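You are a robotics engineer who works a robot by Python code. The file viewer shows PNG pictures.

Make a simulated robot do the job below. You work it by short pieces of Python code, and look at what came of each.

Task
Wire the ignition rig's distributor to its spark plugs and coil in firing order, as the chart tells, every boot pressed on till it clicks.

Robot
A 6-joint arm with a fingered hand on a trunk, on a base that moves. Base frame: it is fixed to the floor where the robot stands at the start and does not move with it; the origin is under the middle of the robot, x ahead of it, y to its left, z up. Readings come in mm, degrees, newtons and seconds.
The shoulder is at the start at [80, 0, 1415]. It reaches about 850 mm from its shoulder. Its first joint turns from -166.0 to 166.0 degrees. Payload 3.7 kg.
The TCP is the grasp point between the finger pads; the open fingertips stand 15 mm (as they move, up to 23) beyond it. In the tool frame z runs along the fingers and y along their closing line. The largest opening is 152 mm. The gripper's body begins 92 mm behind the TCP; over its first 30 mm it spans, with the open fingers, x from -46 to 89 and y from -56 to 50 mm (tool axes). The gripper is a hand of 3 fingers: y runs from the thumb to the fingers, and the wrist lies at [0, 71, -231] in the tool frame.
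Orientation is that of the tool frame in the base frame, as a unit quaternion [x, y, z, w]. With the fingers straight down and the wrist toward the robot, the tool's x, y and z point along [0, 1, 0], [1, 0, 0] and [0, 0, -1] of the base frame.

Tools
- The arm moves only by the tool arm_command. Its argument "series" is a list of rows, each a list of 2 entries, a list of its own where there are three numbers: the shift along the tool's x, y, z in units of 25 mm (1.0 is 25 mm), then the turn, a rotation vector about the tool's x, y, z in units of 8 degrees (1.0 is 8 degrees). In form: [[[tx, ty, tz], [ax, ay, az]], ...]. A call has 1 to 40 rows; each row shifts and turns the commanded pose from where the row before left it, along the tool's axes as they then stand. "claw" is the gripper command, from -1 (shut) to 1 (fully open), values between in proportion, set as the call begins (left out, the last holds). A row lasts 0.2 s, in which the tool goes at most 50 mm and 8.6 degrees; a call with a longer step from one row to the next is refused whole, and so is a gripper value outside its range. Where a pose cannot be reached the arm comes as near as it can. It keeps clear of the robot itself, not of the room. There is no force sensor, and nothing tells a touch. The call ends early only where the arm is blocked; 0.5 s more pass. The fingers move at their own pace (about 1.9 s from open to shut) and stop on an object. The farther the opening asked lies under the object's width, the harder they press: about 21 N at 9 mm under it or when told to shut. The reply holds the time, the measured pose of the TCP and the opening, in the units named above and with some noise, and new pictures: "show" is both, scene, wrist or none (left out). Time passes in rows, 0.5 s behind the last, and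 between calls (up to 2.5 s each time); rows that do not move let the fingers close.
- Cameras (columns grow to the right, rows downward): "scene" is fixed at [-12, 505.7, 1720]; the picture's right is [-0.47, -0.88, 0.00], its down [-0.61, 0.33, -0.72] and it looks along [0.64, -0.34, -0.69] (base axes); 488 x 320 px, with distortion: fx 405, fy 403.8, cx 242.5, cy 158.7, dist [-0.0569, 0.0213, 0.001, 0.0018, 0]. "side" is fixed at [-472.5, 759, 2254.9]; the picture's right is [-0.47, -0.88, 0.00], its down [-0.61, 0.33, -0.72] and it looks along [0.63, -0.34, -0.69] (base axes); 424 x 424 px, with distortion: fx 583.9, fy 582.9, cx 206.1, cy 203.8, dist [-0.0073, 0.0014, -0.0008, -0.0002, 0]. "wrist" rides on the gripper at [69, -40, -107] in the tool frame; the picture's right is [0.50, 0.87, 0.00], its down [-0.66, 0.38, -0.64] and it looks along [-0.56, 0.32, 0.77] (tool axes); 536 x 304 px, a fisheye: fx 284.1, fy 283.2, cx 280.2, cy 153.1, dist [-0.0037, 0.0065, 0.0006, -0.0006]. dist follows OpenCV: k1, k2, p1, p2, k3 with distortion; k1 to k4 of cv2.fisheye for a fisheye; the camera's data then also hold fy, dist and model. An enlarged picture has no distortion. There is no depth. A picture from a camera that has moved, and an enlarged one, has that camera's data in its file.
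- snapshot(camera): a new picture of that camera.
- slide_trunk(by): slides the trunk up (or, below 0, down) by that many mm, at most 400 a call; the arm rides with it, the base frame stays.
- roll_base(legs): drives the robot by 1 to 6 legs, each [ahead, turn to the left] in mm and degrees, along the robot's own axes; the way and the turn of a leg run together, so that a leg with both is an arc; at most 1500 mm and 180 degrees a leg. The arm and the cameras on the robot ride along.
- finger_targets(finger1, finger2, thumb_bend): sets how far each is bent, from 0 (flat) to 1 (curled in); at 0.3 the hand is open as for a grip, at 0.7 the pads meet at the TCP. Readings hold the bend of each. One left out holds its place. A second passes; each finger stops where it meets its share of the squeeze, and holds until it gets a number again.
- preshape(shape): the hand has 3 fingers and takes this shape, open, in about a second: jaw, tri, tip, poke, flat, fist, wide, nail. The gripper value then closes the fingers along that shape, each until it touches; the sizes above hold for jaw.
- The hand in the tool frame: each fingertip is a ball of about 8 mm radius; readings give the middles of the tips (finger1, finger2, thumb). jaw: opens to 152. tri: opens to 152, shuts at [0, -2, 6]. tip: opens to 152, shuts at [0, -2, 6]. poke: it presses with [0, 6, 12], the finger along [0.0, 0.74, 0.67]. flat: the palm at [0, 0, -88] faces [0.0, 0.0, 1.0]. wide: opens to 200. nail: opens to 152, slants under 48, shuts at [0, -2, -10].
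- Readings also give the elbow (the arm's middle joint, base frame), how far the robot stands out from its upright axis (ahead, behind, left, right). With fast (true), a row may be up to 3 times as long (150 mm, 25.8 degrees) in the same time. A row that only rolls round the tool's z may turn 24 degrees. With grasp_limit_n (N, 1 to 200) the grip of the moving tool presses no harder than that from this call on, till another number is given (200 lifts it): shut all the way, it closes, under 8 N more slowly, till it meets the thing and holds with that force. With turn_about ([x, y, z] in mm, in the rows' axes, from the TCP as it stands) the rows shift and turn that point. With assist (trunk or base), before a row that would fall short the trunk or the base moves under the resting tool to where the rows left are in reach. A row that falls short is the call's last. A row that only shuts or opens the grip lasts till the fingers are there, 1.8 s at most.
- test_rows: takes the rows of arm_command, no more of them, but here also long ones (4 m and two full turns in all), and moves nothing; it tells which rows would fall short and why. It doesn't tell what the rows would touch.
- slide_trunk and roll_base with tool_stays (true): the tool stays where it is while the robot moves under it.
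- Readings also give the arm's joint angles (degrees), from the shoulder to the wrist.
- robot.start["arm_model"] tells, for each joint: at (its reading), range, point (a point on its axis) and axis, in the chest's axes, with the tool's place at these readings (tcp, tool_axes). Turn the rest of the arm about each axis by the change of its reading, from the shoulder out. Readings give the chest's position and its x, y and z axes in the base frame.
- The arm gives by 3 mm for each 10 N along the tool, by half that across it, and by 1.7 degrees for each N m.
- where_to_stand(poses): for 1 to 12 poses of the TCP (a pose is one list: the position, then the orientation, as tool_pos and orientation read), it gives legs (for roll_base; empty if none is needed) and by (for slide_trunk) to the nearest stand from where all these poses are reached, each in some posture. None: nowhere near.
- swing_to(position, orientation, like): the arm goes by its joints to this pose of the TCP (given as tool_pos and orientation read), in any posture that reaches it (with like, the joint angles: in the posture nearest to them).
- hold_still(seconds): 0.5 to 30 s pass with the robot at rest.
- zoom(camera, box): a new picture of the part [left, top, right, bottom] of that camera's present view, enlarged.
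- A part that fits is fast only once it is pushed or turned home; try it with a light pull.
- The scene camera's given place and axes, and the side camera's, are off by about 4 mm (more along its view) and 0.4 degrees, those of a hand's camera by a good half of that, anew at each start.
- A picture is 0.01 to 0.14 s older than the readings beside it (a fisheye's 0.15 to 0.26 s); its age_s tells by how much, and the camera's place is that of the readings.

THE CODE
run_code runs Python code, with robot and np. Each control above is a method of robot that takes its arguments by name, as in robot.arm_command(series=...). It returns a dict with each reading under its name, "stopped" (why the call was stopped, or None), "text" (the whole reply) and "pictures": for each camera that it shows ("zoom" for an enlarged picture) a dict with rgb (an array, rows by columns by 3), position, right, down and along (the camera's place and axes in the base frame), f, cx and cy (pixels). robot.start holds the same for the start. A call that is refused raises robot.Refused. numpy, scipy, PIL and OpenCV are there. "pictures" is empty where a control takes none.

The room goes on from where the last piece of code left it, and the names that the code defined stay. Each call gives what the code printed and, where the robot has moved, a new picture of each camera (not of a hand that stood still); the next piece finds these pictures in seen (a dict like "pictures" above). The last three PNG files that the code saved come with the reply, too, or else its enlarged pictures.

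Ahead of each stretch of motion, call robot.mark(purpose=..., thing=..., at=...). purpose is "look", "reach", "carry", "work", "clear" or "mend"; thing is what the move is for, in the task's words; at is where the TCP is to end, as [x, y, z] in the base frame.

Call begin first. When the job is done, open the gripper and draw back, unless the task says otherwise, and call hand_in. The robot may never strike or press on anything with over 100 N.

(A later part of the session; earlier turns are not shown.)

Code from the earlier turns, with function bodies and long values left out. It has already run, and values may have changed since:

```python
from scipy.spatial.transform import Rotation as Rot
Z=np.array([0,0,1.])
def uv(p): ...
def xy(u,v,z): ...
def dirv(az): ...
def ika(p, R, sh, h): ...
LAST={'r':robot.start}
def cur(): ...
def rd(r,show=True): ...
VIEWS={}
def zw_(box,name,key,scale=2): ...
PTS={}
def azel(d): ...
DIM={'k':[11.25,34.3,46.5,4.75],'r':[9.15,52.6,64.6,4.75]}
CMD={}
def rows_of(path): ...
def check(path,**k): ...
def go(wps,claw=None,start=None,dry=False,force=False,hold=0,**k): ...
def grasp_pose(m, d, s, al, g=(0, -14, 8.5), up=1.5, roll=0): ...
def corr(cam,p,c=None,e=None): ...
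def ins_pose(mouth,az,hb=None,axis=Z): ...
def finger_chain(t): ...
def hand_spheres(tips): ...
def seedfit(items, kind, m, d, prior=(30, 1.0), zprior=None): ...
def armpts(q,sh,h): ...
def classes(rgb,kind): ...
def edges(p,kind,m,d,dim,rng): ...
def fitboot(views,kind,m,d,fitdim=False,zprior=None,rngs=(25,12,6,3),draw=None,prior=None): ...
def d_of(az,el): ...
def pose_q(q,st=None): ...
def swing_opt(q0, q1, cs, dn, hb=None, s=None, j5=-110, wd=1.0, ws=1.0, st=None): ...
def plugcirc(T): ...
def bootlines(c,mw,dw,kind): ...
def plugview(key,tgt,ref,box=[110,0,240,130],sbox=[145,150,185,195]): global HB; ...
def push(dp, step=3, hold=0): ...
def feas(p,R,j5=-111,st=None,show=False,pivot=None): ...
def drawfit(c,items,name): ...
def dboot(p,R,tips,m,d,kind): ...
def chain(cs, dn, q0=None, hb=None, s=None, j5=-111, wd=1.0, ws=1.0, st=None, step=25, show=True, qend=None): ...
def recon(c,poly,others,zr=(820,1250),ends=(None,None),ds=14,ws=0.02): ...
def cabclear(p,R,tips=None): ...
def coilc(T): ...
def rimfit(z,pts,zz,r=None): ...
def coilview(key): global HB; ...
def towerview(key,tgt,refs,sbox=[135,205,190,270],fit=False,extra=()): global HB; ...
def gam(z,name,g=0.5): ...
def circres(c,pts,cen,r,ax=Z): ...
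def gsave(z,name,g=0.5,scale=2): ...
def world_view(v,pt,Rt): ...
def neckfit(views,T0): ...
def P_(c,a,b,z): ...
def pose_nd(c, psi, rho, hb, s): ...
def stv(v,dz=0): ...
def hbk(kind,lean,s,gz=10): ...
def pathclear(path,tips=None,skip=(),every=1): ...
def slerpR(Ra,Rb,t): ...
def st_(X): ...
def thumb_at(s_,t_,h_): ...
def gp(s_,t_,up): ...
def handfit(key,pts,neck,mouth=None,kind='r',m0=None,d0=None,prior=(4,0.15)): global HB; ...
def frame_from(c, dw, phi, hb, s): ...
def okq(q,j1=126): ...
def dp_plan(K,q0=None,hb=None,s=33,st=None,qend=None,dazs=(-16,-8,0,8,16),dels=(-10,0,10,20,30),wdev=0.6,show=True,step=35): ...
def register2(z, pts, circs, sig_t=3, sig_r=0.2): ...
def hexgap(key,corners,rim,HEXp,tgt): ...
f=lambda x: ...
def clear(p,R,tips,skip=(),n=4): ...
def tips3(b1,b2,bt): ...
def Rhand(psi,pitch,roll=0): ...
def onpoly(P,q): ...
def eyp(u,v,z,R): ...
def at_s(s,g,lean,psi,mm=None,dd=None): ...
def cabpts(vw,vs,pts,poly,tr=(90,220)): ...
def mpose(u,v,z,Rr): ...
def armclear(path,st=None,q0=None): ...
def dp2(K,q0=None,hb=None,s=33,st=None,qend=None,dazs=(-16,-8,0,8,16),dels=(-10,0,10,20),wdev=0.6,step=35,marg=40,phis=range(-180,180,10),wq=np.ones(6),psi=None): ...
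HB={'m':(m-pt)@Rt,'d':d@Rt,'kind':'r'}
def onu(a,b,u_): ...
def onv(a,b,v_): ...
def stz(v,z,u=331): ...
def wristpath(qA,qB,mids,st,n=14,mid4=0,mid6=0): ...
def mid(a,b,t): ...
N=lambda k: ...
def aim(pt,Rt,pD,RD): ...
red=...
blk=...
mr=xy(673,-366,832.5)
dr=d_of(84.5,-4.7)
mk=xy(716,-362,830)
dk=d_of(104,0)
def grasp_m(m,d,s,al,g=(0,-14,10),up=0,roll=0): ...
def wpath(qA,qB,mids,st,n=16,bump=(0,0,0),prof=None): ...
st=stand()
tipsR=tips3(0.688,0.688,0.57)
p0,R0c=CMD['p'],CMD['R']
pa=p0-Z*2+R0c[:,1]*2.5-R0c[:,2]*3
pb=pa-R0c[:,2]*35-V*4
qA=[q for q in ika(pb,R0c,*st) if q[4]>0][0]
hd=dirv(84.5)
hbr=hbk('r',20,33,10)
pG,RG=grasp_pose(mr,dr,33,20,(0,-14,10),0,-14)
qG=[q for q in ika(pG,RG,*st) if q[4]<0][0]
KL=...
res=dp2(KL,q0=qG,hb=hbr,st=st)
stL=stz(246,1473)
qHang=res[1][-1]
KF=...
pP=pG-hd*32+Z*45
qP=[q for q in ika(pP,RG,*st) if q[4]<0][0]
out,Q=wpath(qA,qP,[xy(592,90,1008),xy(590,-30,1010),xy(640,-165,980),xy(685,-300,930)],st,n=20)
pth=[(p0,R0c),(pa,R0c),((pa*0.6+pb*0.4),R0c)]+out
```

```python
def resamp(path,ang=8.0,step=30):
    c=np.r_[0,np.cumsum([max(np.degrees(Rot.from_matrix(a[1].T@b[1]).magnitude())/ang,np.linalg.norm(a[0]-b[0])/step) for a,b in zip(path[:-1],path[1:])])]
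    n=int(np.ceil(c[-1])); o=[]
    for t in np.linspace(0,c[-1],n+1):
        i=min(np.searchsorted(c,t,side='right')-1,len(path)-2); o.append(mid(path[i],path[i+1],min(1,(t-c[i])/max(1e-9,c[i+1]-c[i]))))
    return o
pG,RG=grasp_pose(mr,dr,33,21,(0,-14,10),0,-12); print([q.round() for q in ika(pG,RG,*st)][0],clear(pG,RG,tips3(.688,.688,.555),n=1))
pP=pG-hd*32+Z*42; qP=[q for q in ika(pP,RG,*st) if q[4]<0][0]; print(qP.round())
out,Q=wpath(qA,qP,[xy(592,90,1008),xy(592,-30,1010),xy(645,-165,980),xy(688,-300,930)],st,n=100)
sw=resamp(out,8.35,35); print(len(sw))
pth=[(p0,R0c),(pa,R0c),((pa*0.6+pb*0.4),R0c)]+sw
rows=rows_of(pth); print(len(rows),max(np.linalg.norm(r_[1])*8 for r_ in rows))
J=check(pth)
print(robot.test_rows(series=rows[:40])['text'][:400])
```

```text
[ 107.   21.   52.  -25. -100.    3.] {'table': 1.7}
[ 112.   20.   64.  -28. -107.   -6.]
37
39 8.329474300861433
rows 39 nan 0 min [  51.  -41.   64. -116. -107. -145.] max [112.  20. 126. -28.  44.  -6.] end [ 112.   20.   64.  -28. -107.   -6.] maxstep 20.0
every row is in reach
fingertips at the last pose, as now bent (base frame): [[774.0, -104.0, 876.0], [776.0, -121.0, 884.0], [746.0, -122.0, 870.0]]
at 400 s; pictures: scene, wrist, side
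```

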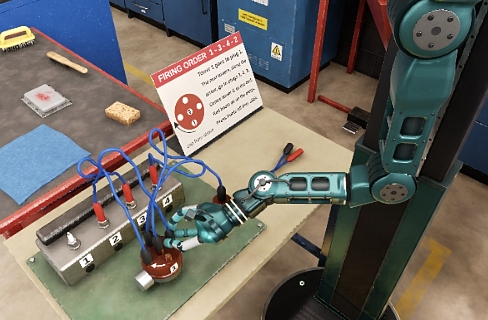

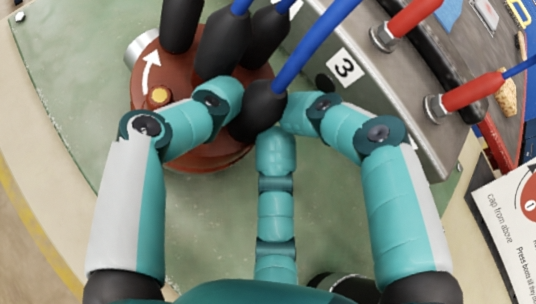

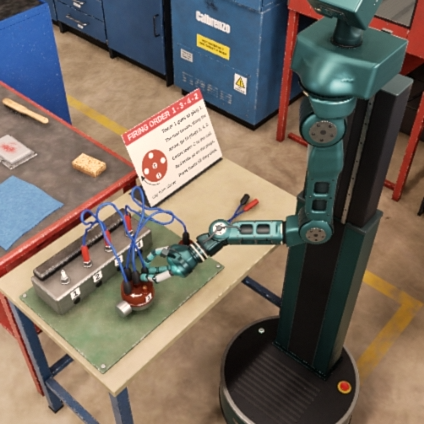

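```python
robot.mark(purpose='clear',thing='black boot of lead 2 on its tower',at=pth[5][0].round().tolist())
rd(robot.finger_targets(thumb_bend=0.56))
r=rd(robot.arm_command(series=rows[:5])); CMD['p'],CMD['R']=pth[5]; p,R=cur(); print('err',uv(p-CMD['p']).round(1))
VIEWS['a_out']=robot.snapshot(camera='wrist')['pictures']['wrist']; VIEWS['a_out']['tcp']=cur()
z=zw_([140,0,320,180],'w.png','a_out2')
```

```text
t 401.5 stop None pos [566.6, 379.8, 944.4] uv [661.17 167.73 944.4 ] q [56.7, -10.5, 0.0, 92.7, -114.3, 41.7, -143.9] bend [0.69, 0.7, 0.56] tips [[9.1, 4.0, 6.7], [-6.8, 3.9, 5.9], [0.6, -43.7, 10.1]] w 35.1 chest [392.3, -80.0, 1473.5] base [390.9, -80.9, 111.0]
t 403.0 stop None pos [535.7, 328.5, 985.3] uv [614.86 129.76 985.3 ] q [55.2, -22.8, 0.0, 108.9, -109.7, 34.0, -131.3] bend [0.69, 0.71, 0.56] tips [[9.4, 5.0, 6.0], [-5.7, 3.0, 5.7], [0.0, -35.0, 6.5]] w 26.3 chest [391.8, -79.8, 1473.5] base [390.9, -80.9, 111.0]
err [ 1.  -2.3  0.2]
at 403 s; pictures: scene, wrist, side, w.png
```

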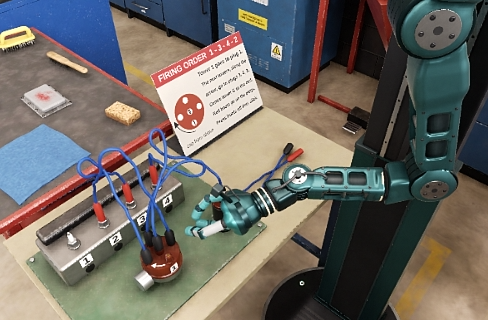

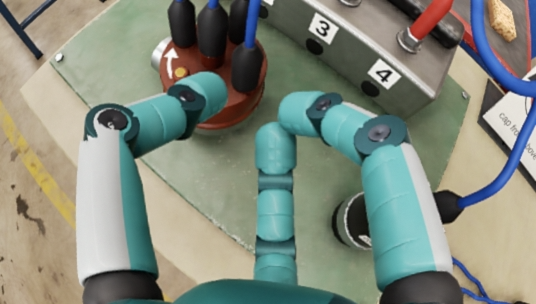

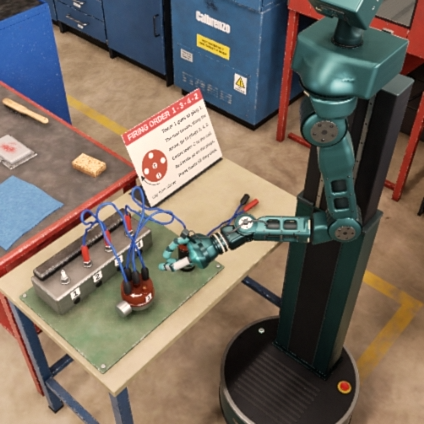

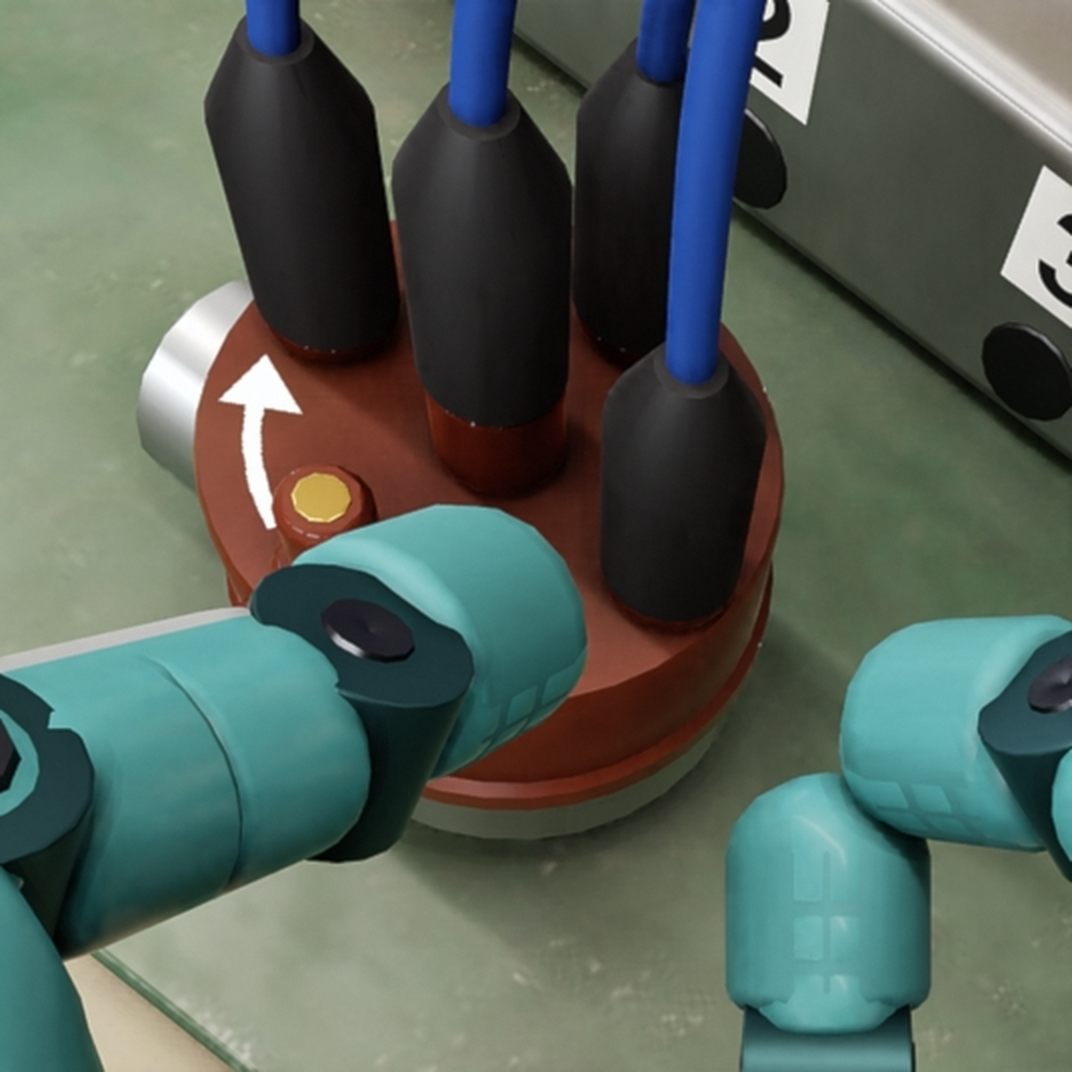

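```python
robot.mark(purpose='reach',thing='red boot of lead 1',at=pP.round().tolist())
t=robot.test_rows(series=rows[5:])['text']; print(t[:100])
if 'every row' in t:
    r=rd(robot.arm_command(series=rows[5:])); CMD['p'],CMD['R']=pth[-1]; p,R=cur(); print('err',uv(p-CMD['p']).round(1),np.degrees(Rot.from_matrix(CMD['R'].T@R).as_rotvec()).round(1))
    z=zw_([170,0,370,200],'w.png','c_p1')
```

```text
every row is in reach
fingertips at the last pose, as now bent (base frame): [[773.0, -105.0, 877.0]
t 410.4 stop None pos [768.1, -112.7, 885.3] uv [ 685.79 -363.83  885.3 ] q [111.8, 19.5, 0.0, 65.2, -27.9, -107.6, -6.3] bend [0.69, 0.71, 0.56] tips [[9.4, 5.0, 6.0], [-5.7, 3.0, 5.7], [0.0, -35.0, 6.5]] w 26.3 chest [392.1, -79.5, 1473.5] base [390.9, -80.9, 111.0]
err [ 0.7 -1.8  2. ] [-0.3 -0.1  0.1]
at 410 s; pictures: scene, wrist, side, w.png
```

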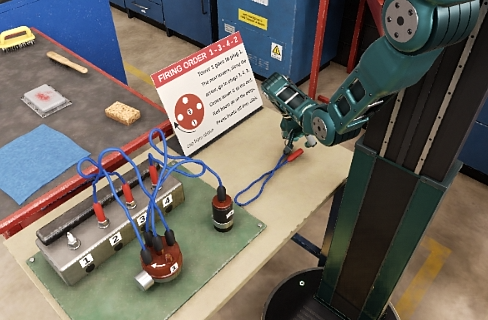

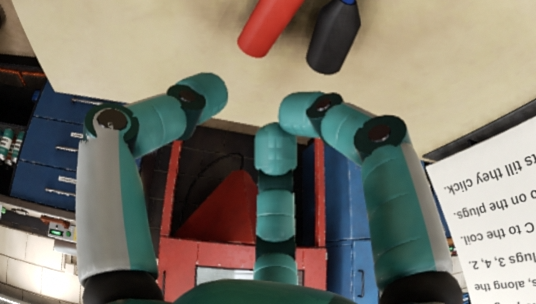

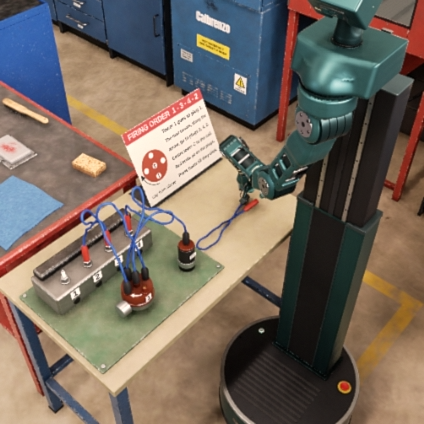

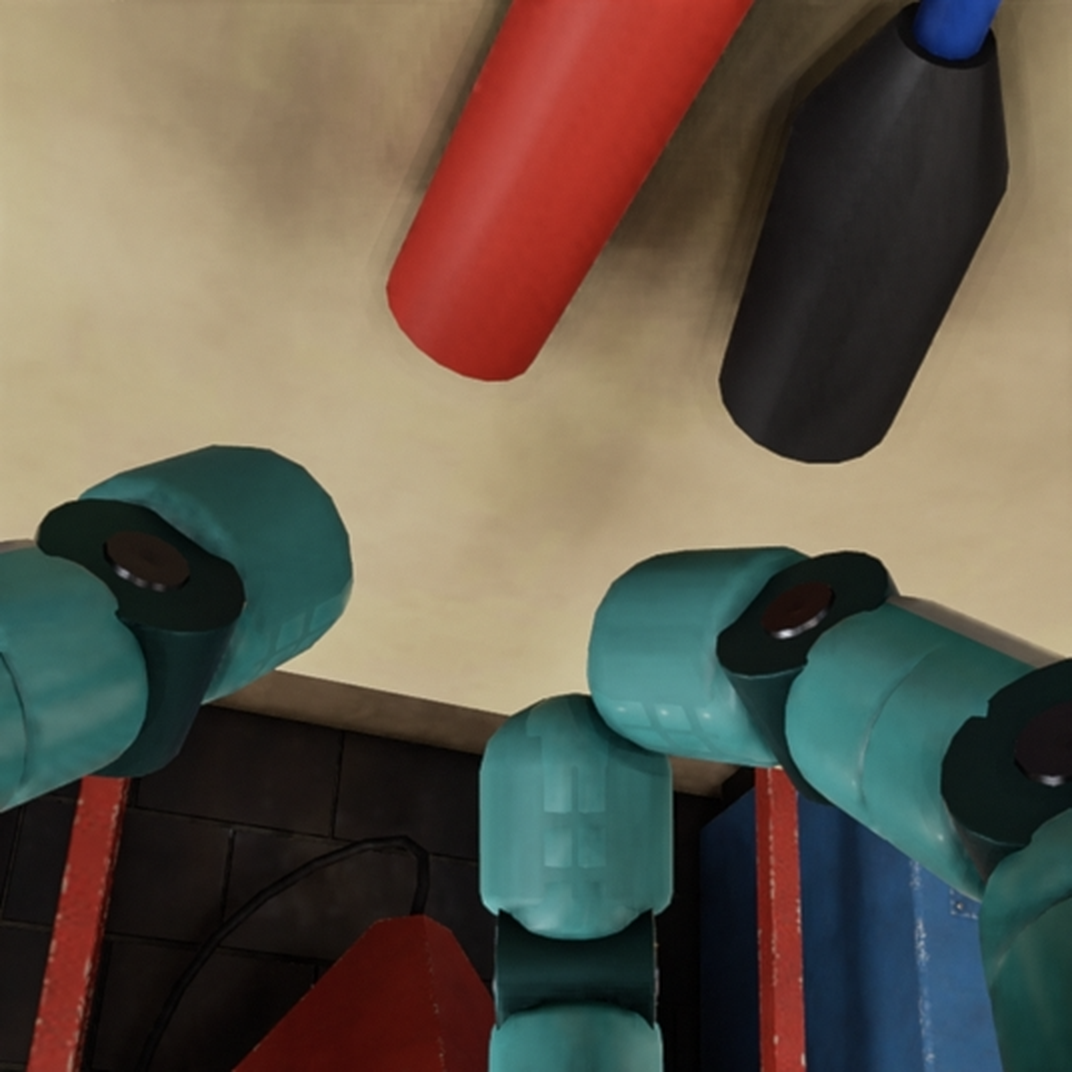

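```python
z=VIEWS['c_p1']; cw2=corr('wrist',z)
zb=zw_([225,0,375,90],'w.png','c_p1b')
red2=[(cw2,[(512,0),(470,100),(430,195),(388,285),(392,312),(420,350),(460,374),(500,380),(525,371),(590,270),(660,155),(750,3)],None,None)]
blk2=[(cw2,[(795,118),(765,220),(720,378),(728,410),(765,448),(815,463),(860,456),(882,437),(940,320),(1005,192),(1008,160),(1000,70),(860,50)],(947,35),None)]
m1,d1,e=seedfit(red2,'r',mr,dr,prior=(10,0.2)); print(uv(m1),azel(d1),e)
m2,d2,e=seedfit(blk2,'k',mk,dk,prior=(10,0.2)); print(uv(m2),azel(d2),e)
m3,d3,e=seedfit(red2+red[:2],'r',mr,dr,prior=(10,0.2)); print(uv(m3),azel(d3),e)
m4,d4,e=seedfit(blk2+blk[:2],'k',mk,dk,prior=(10,0.2)); print(uv(m4),azel(d4),e)
drawfit(cw2,[('r',m1,d1),('k',m2,d2)],'a.png')
```

```text
[ 670.71 -364.01  834.12] (84.6, -4.2) 0.57
[ 714.38 -362.41  831.48] (103.7, -2.3) 0.39
[ 669.84 -359.78  838.06] (83.7, -7.0) 1.06
[ 714.45 -361.7   831.76] (104.3, -1.6) 1.83
at 410 s; pictures: w.png, a.png
```

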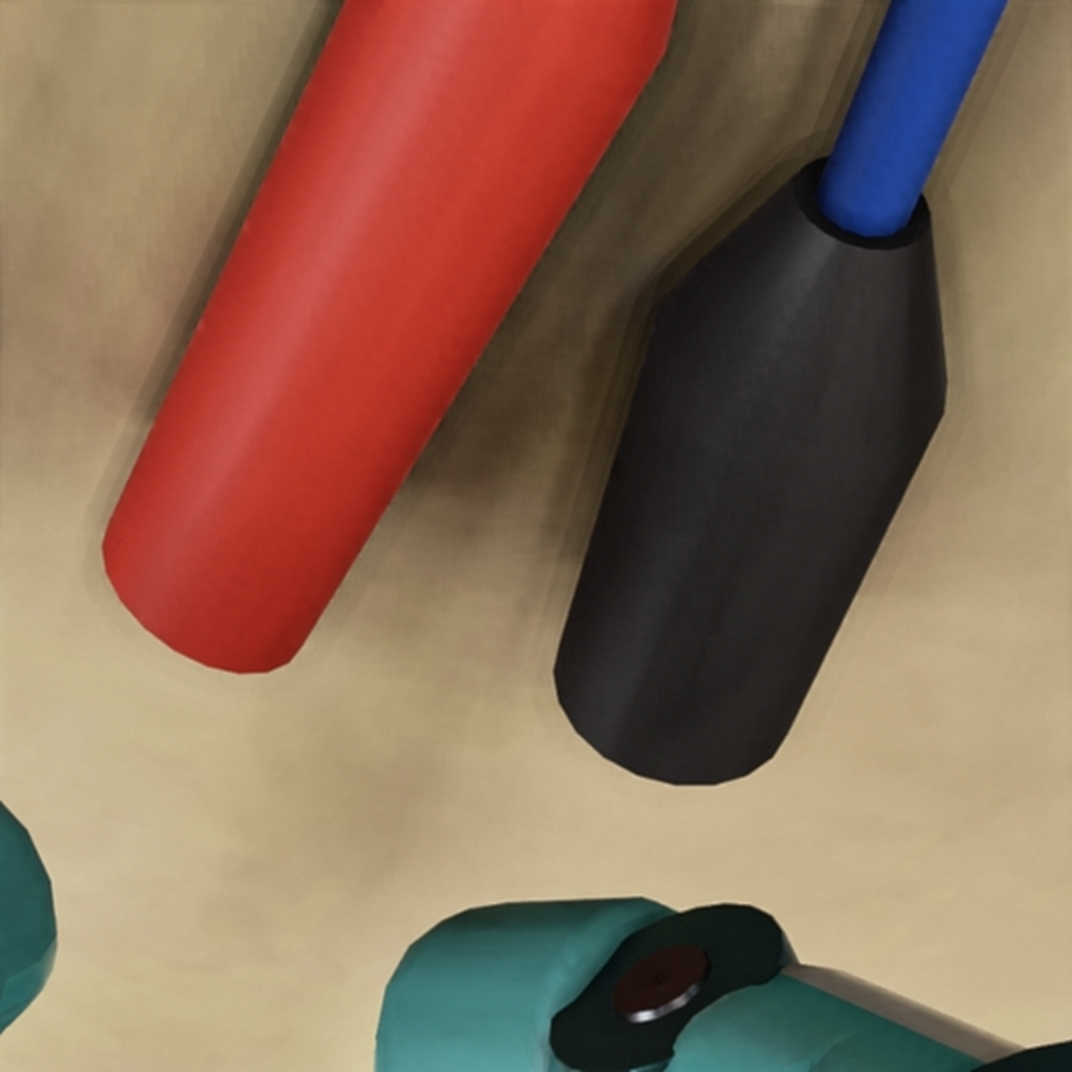

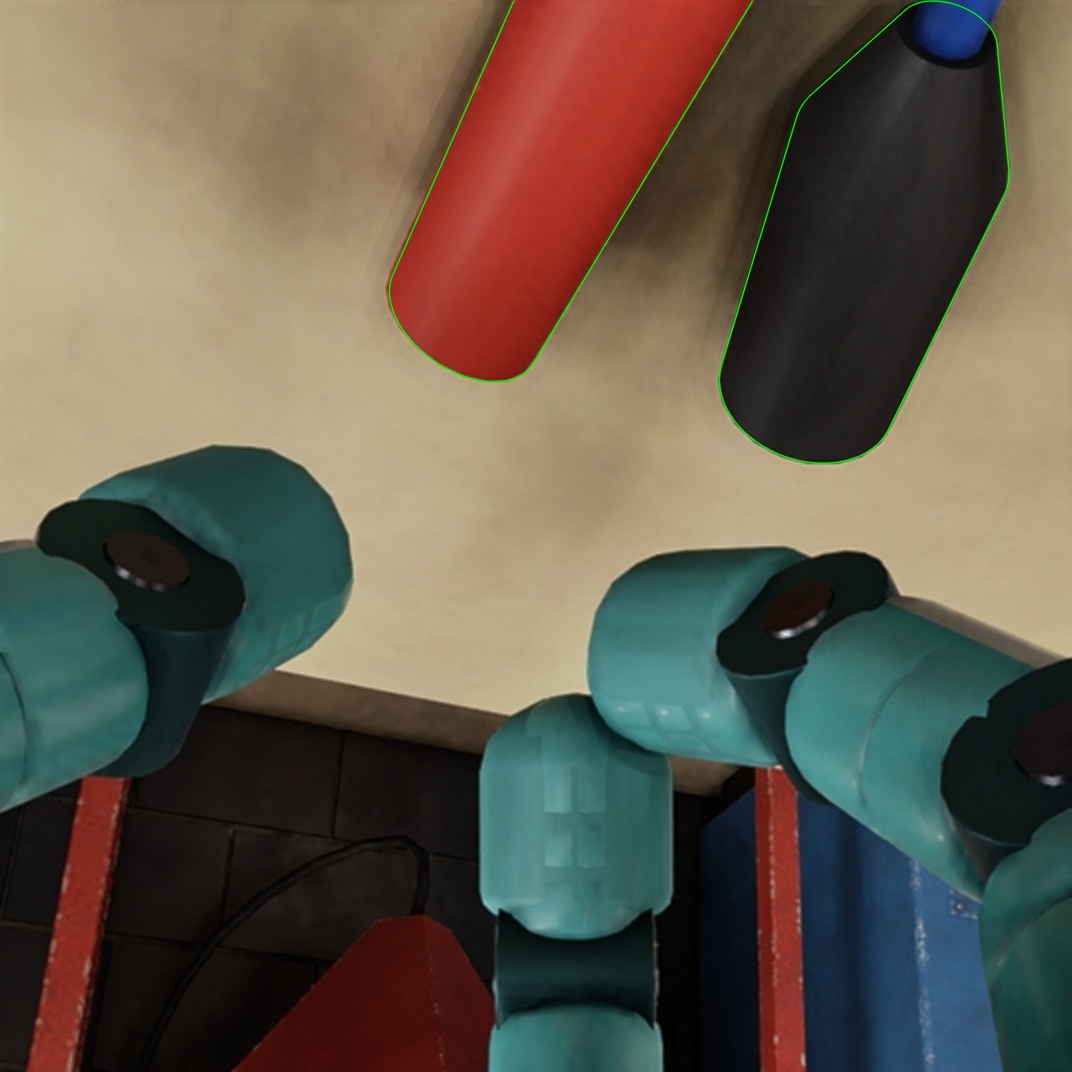

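```python
mr=m1-Z*1.0; dr=d1; mk,dk=m2,d2; hd=dirv(azel(dr)[0])
def contact(p,R,tips,m,d,kind):
    X,r=hand_spheres(tips); X=p+X@R.T; s=np.clip((X-m)@d,0,DIM[kind][1]); Dv=m+np.outer(s,d)-X; g=np.linalg.norm(Dv,axis=1)-r-DIM[kind][0]; i=g.argmin()
    return round(g[i],1),int(i),round(s[i]),[round(x) for x in azel(Dv[i]/np.linalg.norm(Dv[i]))]
tp=tips3(0.688,0.688,0.55)
print(finger_chain(np.array(tp[0],float)).round(1) if hasattr(finger_chain(np.array(tp[0],float)),'round') else finger_chain(np.array(tp[0],float)))
for roll in (-12,-8):
  pG,RG=grasp_pose(mr,dr,32,21,(0,-13.3,10),0,roll); print(roll,[q.round() for q in ika(pG,RG,*st)][:1],clear(pG,RG,tp,n=1))
  for back in (40,32,24,16,8,0):
    p=pG-dr*back; print('  ',back,contact(p,RG,tp,mk,dk,'k'),contact(p,RG,tp,mr,dr,'r'))
```

```text
[array([9.91, 5.72, 6.  ]), array([25.69, 14.83, -9.56]), array([ 38.61,  22.29, -42.24]), array([ 34.64,  20.  , -90.  ])]
-12 [array([ 108.,   20.,   54.,  -25., -100.,    2.])] {'table': 2.3}
   40 (np.float64(-2.5), 5, 22, [10, -56]) (np.float64(1.5), 0, 2, [176, -12])
   32 (np.float64(-4.2), 4, 26, [11, -52]) (np.float64(1.5), 0, 10, [176, -12])
   24 (np.float64(-6.0), 4, 34, [10, -58]) (np.float64(1.5), 0, 18, [176, -12])
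   16 (np.float64(-7.3), 3, 34, [-12, -50]) (np.float64(1.5), 0, 26, [176, -12])
   8 (np.float64(-7.7), 1, 34, [-9, -28]) (np.float64(1.5), 0, 34, [176, -12])
   0 (np.float64(-5.4), 1, 34, [-41, -22]) (np.float64(1.5), 0, 42, [176, -12])
-8 [array([ 107.,   25.,   46.,  -25., -101.,    2.])] {'table': 4.0}
   40 (np.float64(-4.5), 5, 22, [10, -55]) (np.float64(1.5), 0, 2, [175, -8])
   32 (np.float64(-6.1), 5, 29, [9, -62]) (np.float64(1.5), 0, 10, [175, -8])
   24 (np.float64(-7.8), 4, 33, [10, -57]) (np.float64(1.5), 0, 18, [175, -8])
   16 (np.float64(-8.9), 3, 34, [-13, -47]) (np.float64(1.5), 0, 26, [175, -8])
   8 (np.float64(-8.6), 1, 34, [-9, -23]) (np.float64(1.5), 0, 34, [175, -8])
   0 (np.float64(-6.1), 1, 34, [-42, -17]) (np.float64(1.5), 0, 42, [175, -8])
at 410 s; pictures: none, as the robot has not moved
```

```python
tp=LAST['r']['fingertips']
pG,RG=grasp_pose(mr,dr,32,21,(0,-15.3,10),0,-13); print([q.round() for q in ika(pG,RG,*st)][:1],clear(pG,RG,tp,n=1))
p,R=cur(); off=p-CMD['p']
pE=pG-dr*40
print(contact(pE,RG,tp,mk,dk,'k'),contact(pE,RG,tp,mr,dr,'r'))
robot.mark(purpose='reach',thing='red boot of lead 1',at=pG.round().tolist())
go([(pE-off-hd*6+Z*18,RG,14),(pE-off,RG,8)],start=(CMD['p'],CMD['R']))
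z=zw_([190,10,380,200],'w.png','c_p2')
```

```text
[array([ 108.,   20.,   55.,  -25., -100.,    2.])] {'table': 2.4}
(np.float64(-2.5), 5, 22, [10, -58]) (np.float64(2.8), 0, 2, [176, -14])
rows 5 nan 0 min [ 111.   20.   52.  -28. -107.   -6.] max [113.  22.  64. -26. -97.  -2.] end [113.  22.  52. -26. -97.  -2.] maxstep 3.0
t 411.6 stop None pos [766.1, -116.8, 846.6] uv [ 682.53 -367.02  846.6 ] q [112.8, 21.3, 0.0, 53.5, -26.8, -97.6, -2.2] bend [0.69, 0.71, 0.56] tips [[9.4, 5.0, 6.0], [-5.7, 3.0, 5.7], [0.0, -35.0, 6.5]] w 25.9 chest [392.1, -79.5, 1473.6] base [390.9, -80.9, 111.0]
   err uv [0.1, 0.14, 2.65] rot(tool) [-0.11, -0.53, 0.09]
at 412 s; pictures: scene, wrist, side, w.png
```

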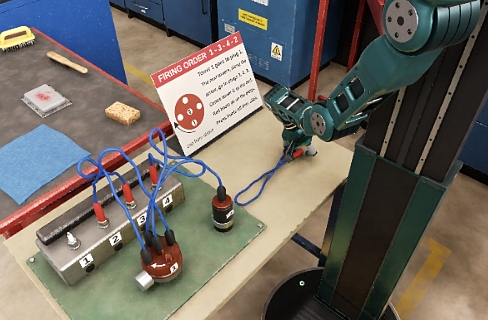

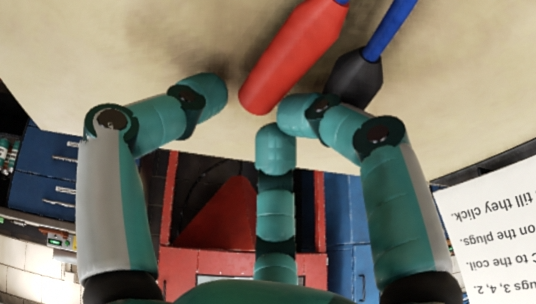

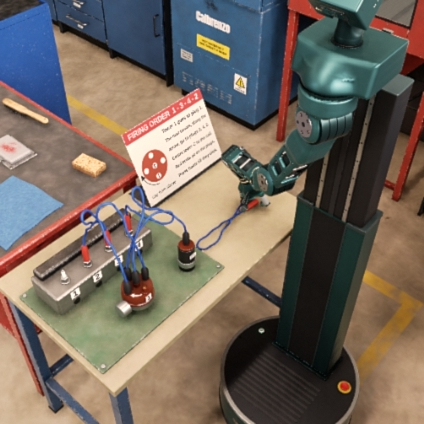

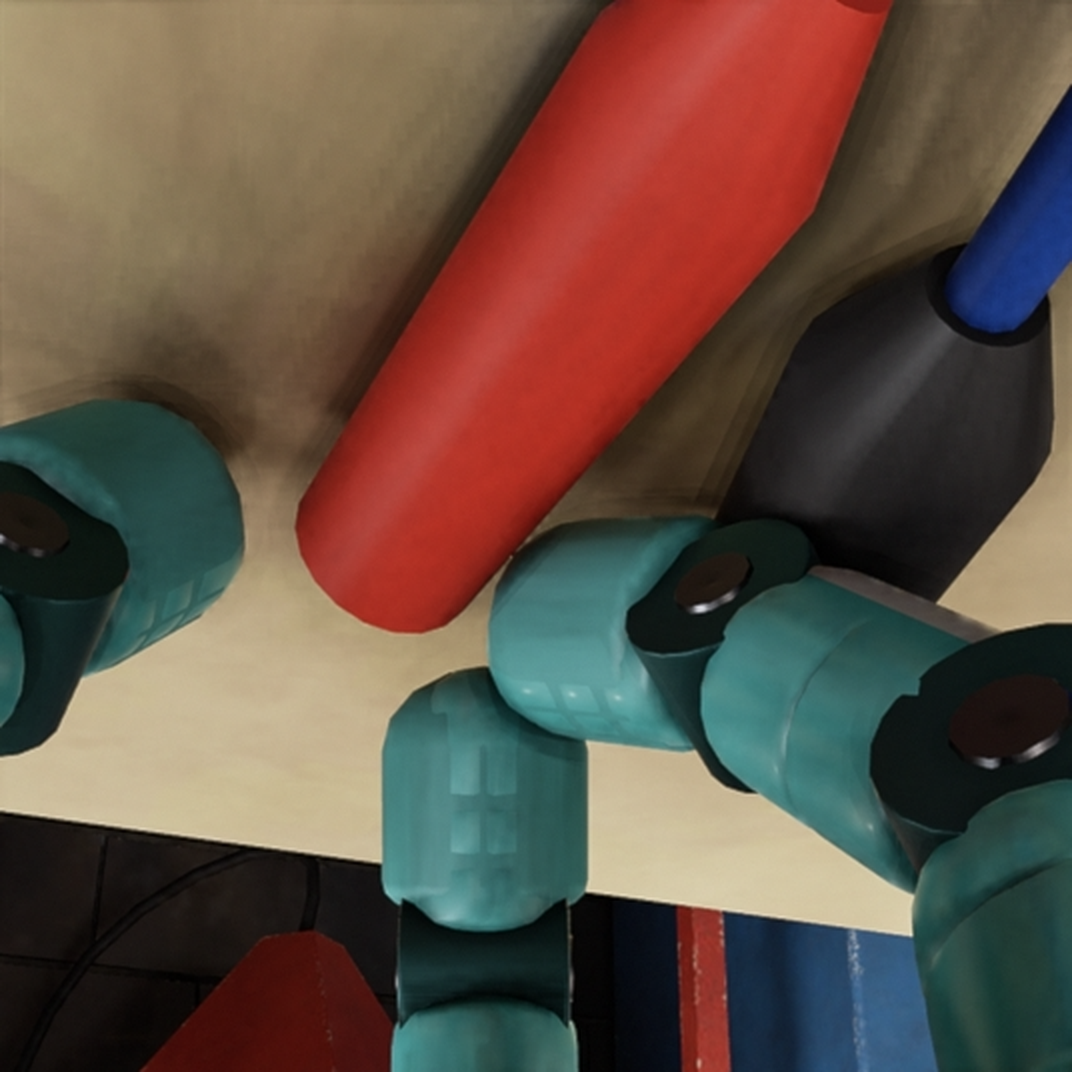

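```python
p,R=cur()
handfit('c_p2',[(605,8),(530,130),(420,305),(300,510),(297,540),(320,590),(365,622),(410,633),(445,625),(520,545),(660,385),(812,212),(850,115),(888,12)],None,kind='r',m0=R.T@(mr-p),d0=R.T@dr,prior=(5,0.15))
s_=-HB['m'][0]/HB['d'][0]; print('s',s_,HB['m']+HB['d']*s_); mr=p+R@HB['m']; dr=R@HB['d']; print(uv(mr),azel(dr))
```

```text
m [  7.3 -14.7   8.6] d [0.931, -0.002, -0.366] lean 21.5 yaw -0.1 e 0.5 [[2.9, 19.8, -1.6], [-11.1, 19.2, -7.5], [-6.0, 20.8, -4.6]]
s -7.860248215310574 [  0.   -14.72  11.46]
[ 670.98 -363.05  832.62] (83.7, -4.2)
at 412 s; pictures: a.png
```

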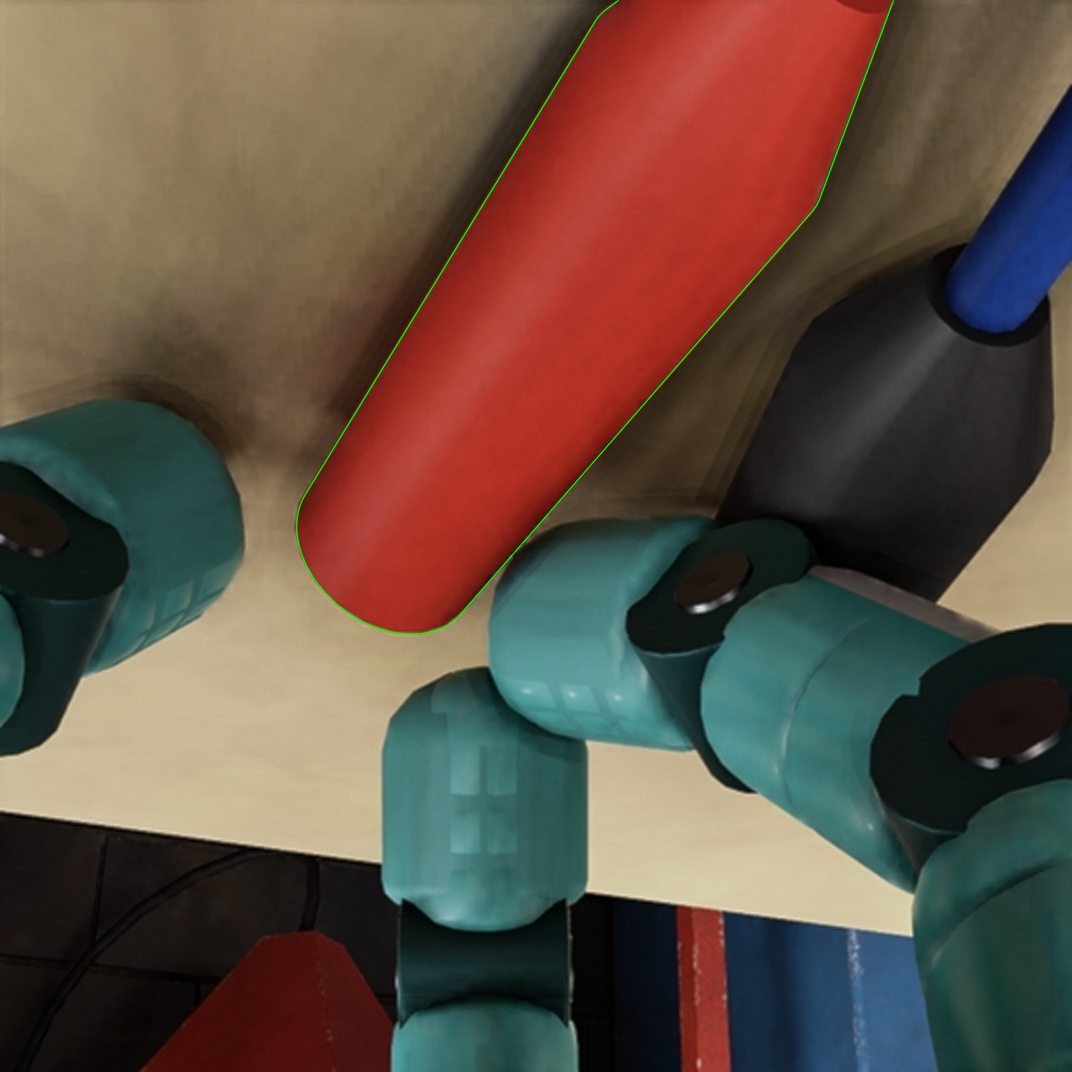

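```python
push(dr*40.5-Z*1.8,step=9)
z=zw_([190,10,380,200],'w.png','c_p3')
```

```text
rows 5 nan 0 min [107.  20.  52. -26. -99.  -2.] max [113.  22.  54. -24. -97.   3.] end [107.  20.  54. -24. -99.   3.] maxstep 1.0
t 413.4 stop None pos [757.7, -79.5, 842.5] uv [ 687.13 -329.07  842.5 ] q [107.1, 19.9, 0.0, 54.9, -24.8, -100.0, 2.7] bend [0.68, 0.71, 0.57] tips [[10.0, 6.3, 6.7], [-5.7, 3.6, 5.5], [-0.6, -32.8, 5.8]] w 25.0 chest [391.2, -77.8, 1473.3] base [390.9, -80.9, 111.0]
   err uv [0.27, -2.05, 3.3] rot(tool) [-0.15, -0.48, -0.14]
at 413 s; pictures: scene, wrist, side, w.png
```

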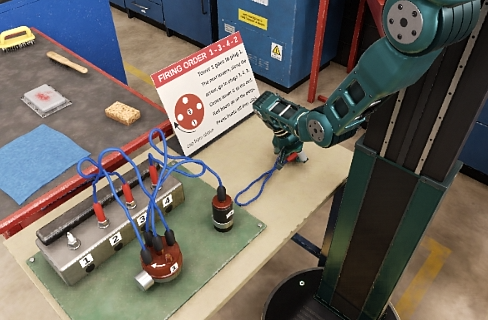

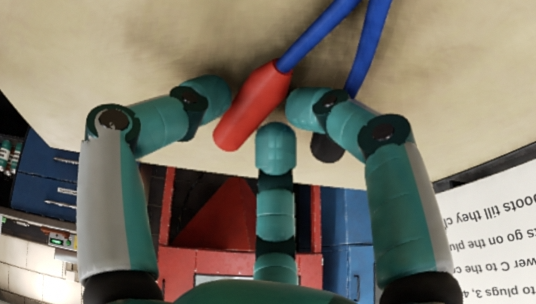

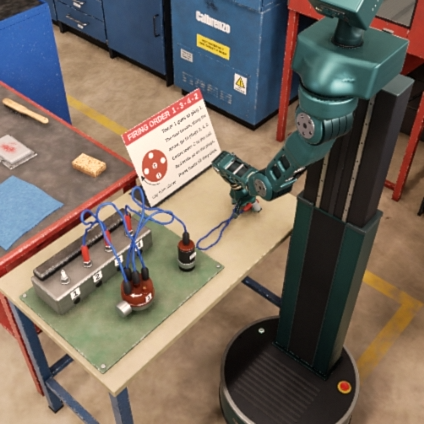

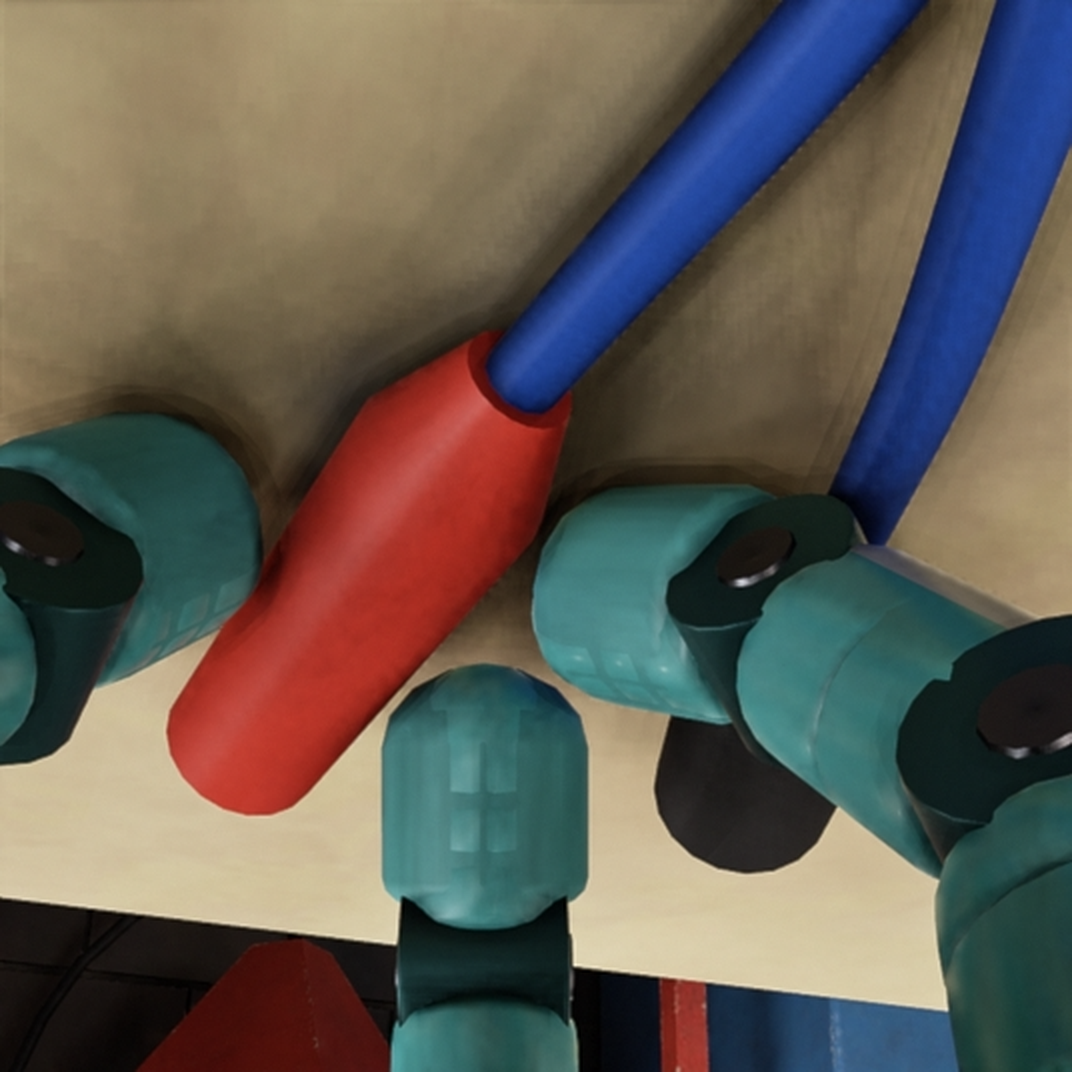

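```python
p,R=cur()
handfit('c_p3',[(368,400),(330,465),(290,530),(200,660),(168,720),(170,750),(200,795),(250,815),(295,803),(370,720),(450,632),(535,538),(555,480),(420,365),(475,337)],(520,380),kind='r',m0=R.T@(mr-p),d0=R.T@dr,prior=(5,0.15))
s_=-HB['m'][0]/HB['d'][0]; print('s',s_,HB['m']+HB['d']*s_); mr=p+R@HB['m']; dr=R@HB['d']; print(uv(mr),azel(dr),clear(p,R,LAST['r']['fingertips'],n=1))
```

```text
m [-29.6 -15.4  20.2] d [0.945, 0.019, -0.326] lean 19.0 yaw 1.2 e 0.85 [[42.3, 20.9, 0.1], [27.8, 19.4, -6.1], [31.8, 18.5, -4.2]]
s 31.34626400058156 [  0.   -14.78  10.02]
[ 670.18 -363.14  833.81] (82.2, -6.3) {'table': 3.2}
at 413 s; pictures: a.png
```

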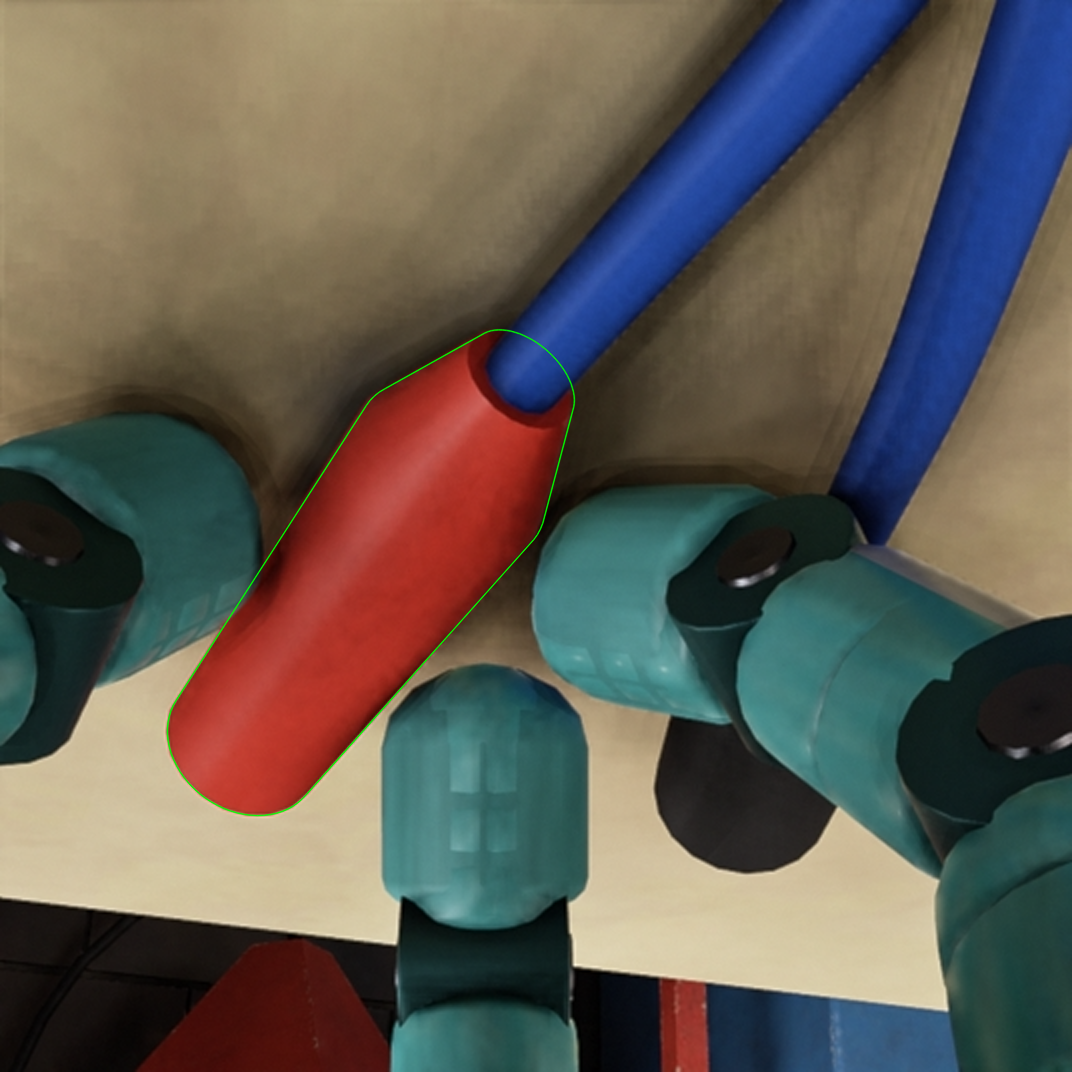

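```python
rd(robot.finger_targets(thumb_bend=0.76))
z=zw_([190,40,340,190],'w.png','c_g1')
```

```text
t 414.4 stop None pos [754.8, -78.6, 845.8] uv [ 684.7  -327.24  845.8 ] q [107.0, 19.9, 0.0, 55.2, -24.8, -101.1, 2.6] bend [0.68, 0.71, 0.63] tips [[10.0, 6.3, 6.7], [-5.9, 2.5, 5.0], [0.1, -27.2, 9.0]] w 19.9 chest [389.1, -78.2, 1473.1] base [390.9, -80.8, 111.0]
at 415 s; pictures: scene, wrist, side, w.png
```

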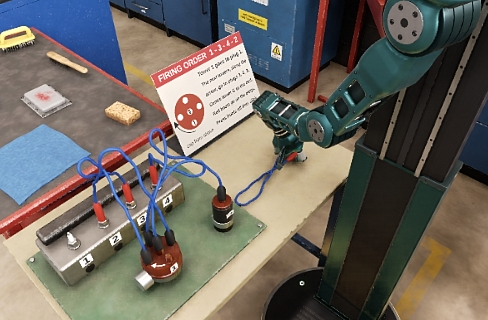

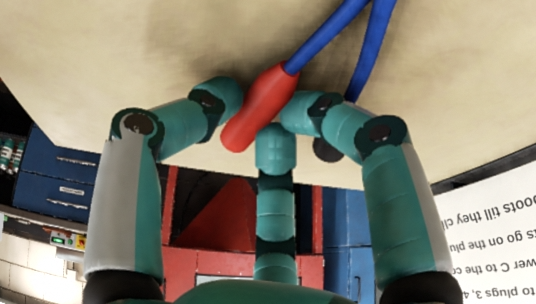

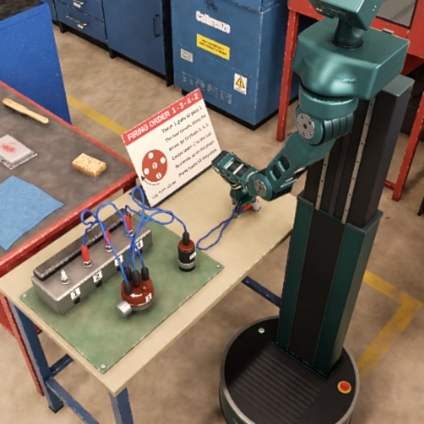

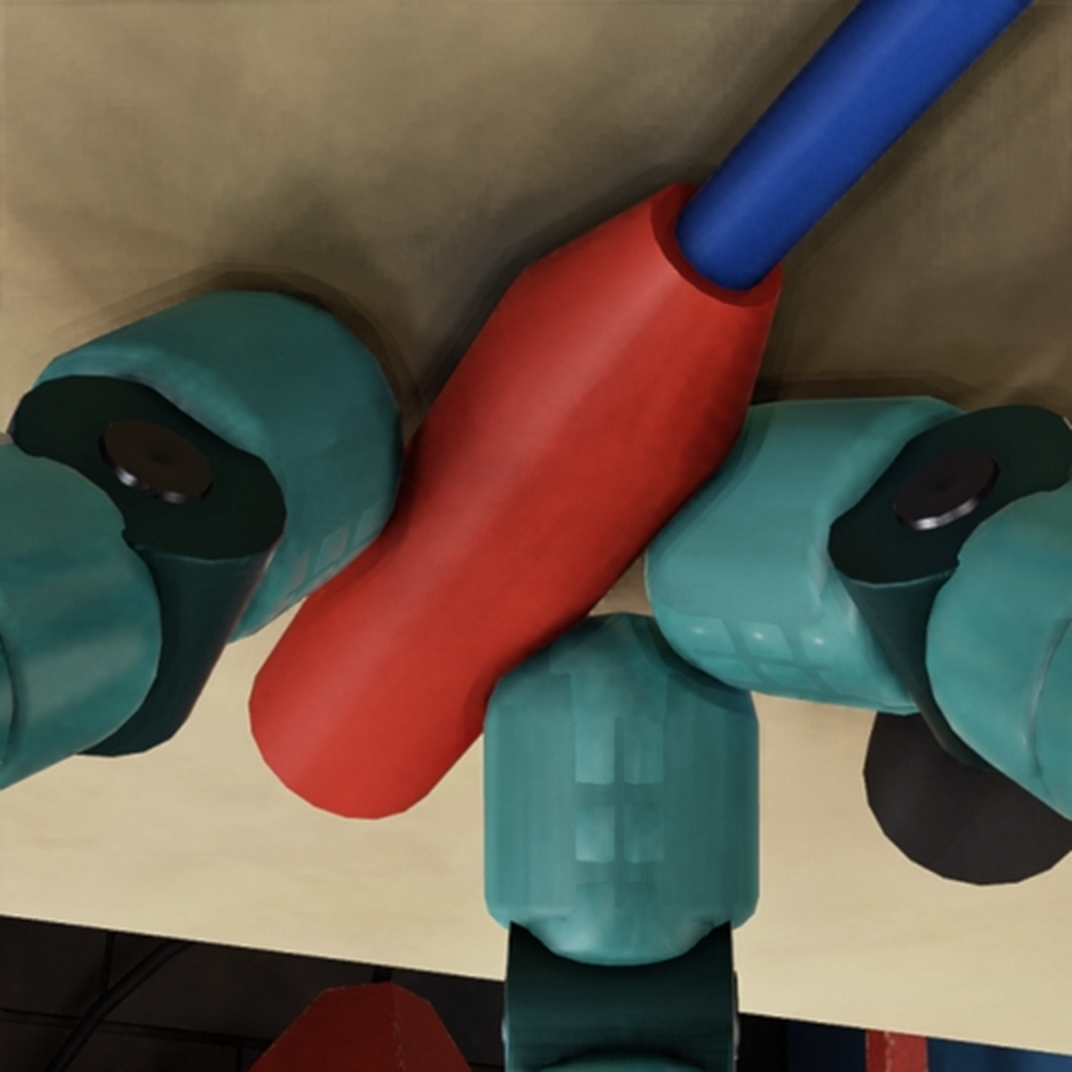

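```python
p,R=cur()
handfit('c_g1',[(525,270),(470,350),(420,430),(300,607),(252,688),(251,725),(280,780),(330,812),(375,819),(410,806),(470,745),(610,590),(700,487),(735,440),(765,350),(600,225),(665,186)],(717,245),kind='r',prior=(5,0.15))
s_=-HB['m'][0]/HB['d'][0]; print('s',s_,HB['m']+HB['d']*s_); print(uv(p+R@HB['m']),azel(R@HB['d']),uv(p-CMD['p']))
```

```text
m [-30.6 -10.8  22.8] d [0.95, 0.006, -0.312] lean 18.2 yaw 0.4 e 0.6 [[43.7, 17.0, -2.6], [29.1, 16.0, -9.2], [33.3, 17.0, -3.5]]
s 32.17638735897124 [  0.   -10.57  12.73]
[ 672.2  -363.62  836.35] (82.6, -7.2) [-2.16 -0.23  6.6 ]
at 415 s; pictures: a.png
```

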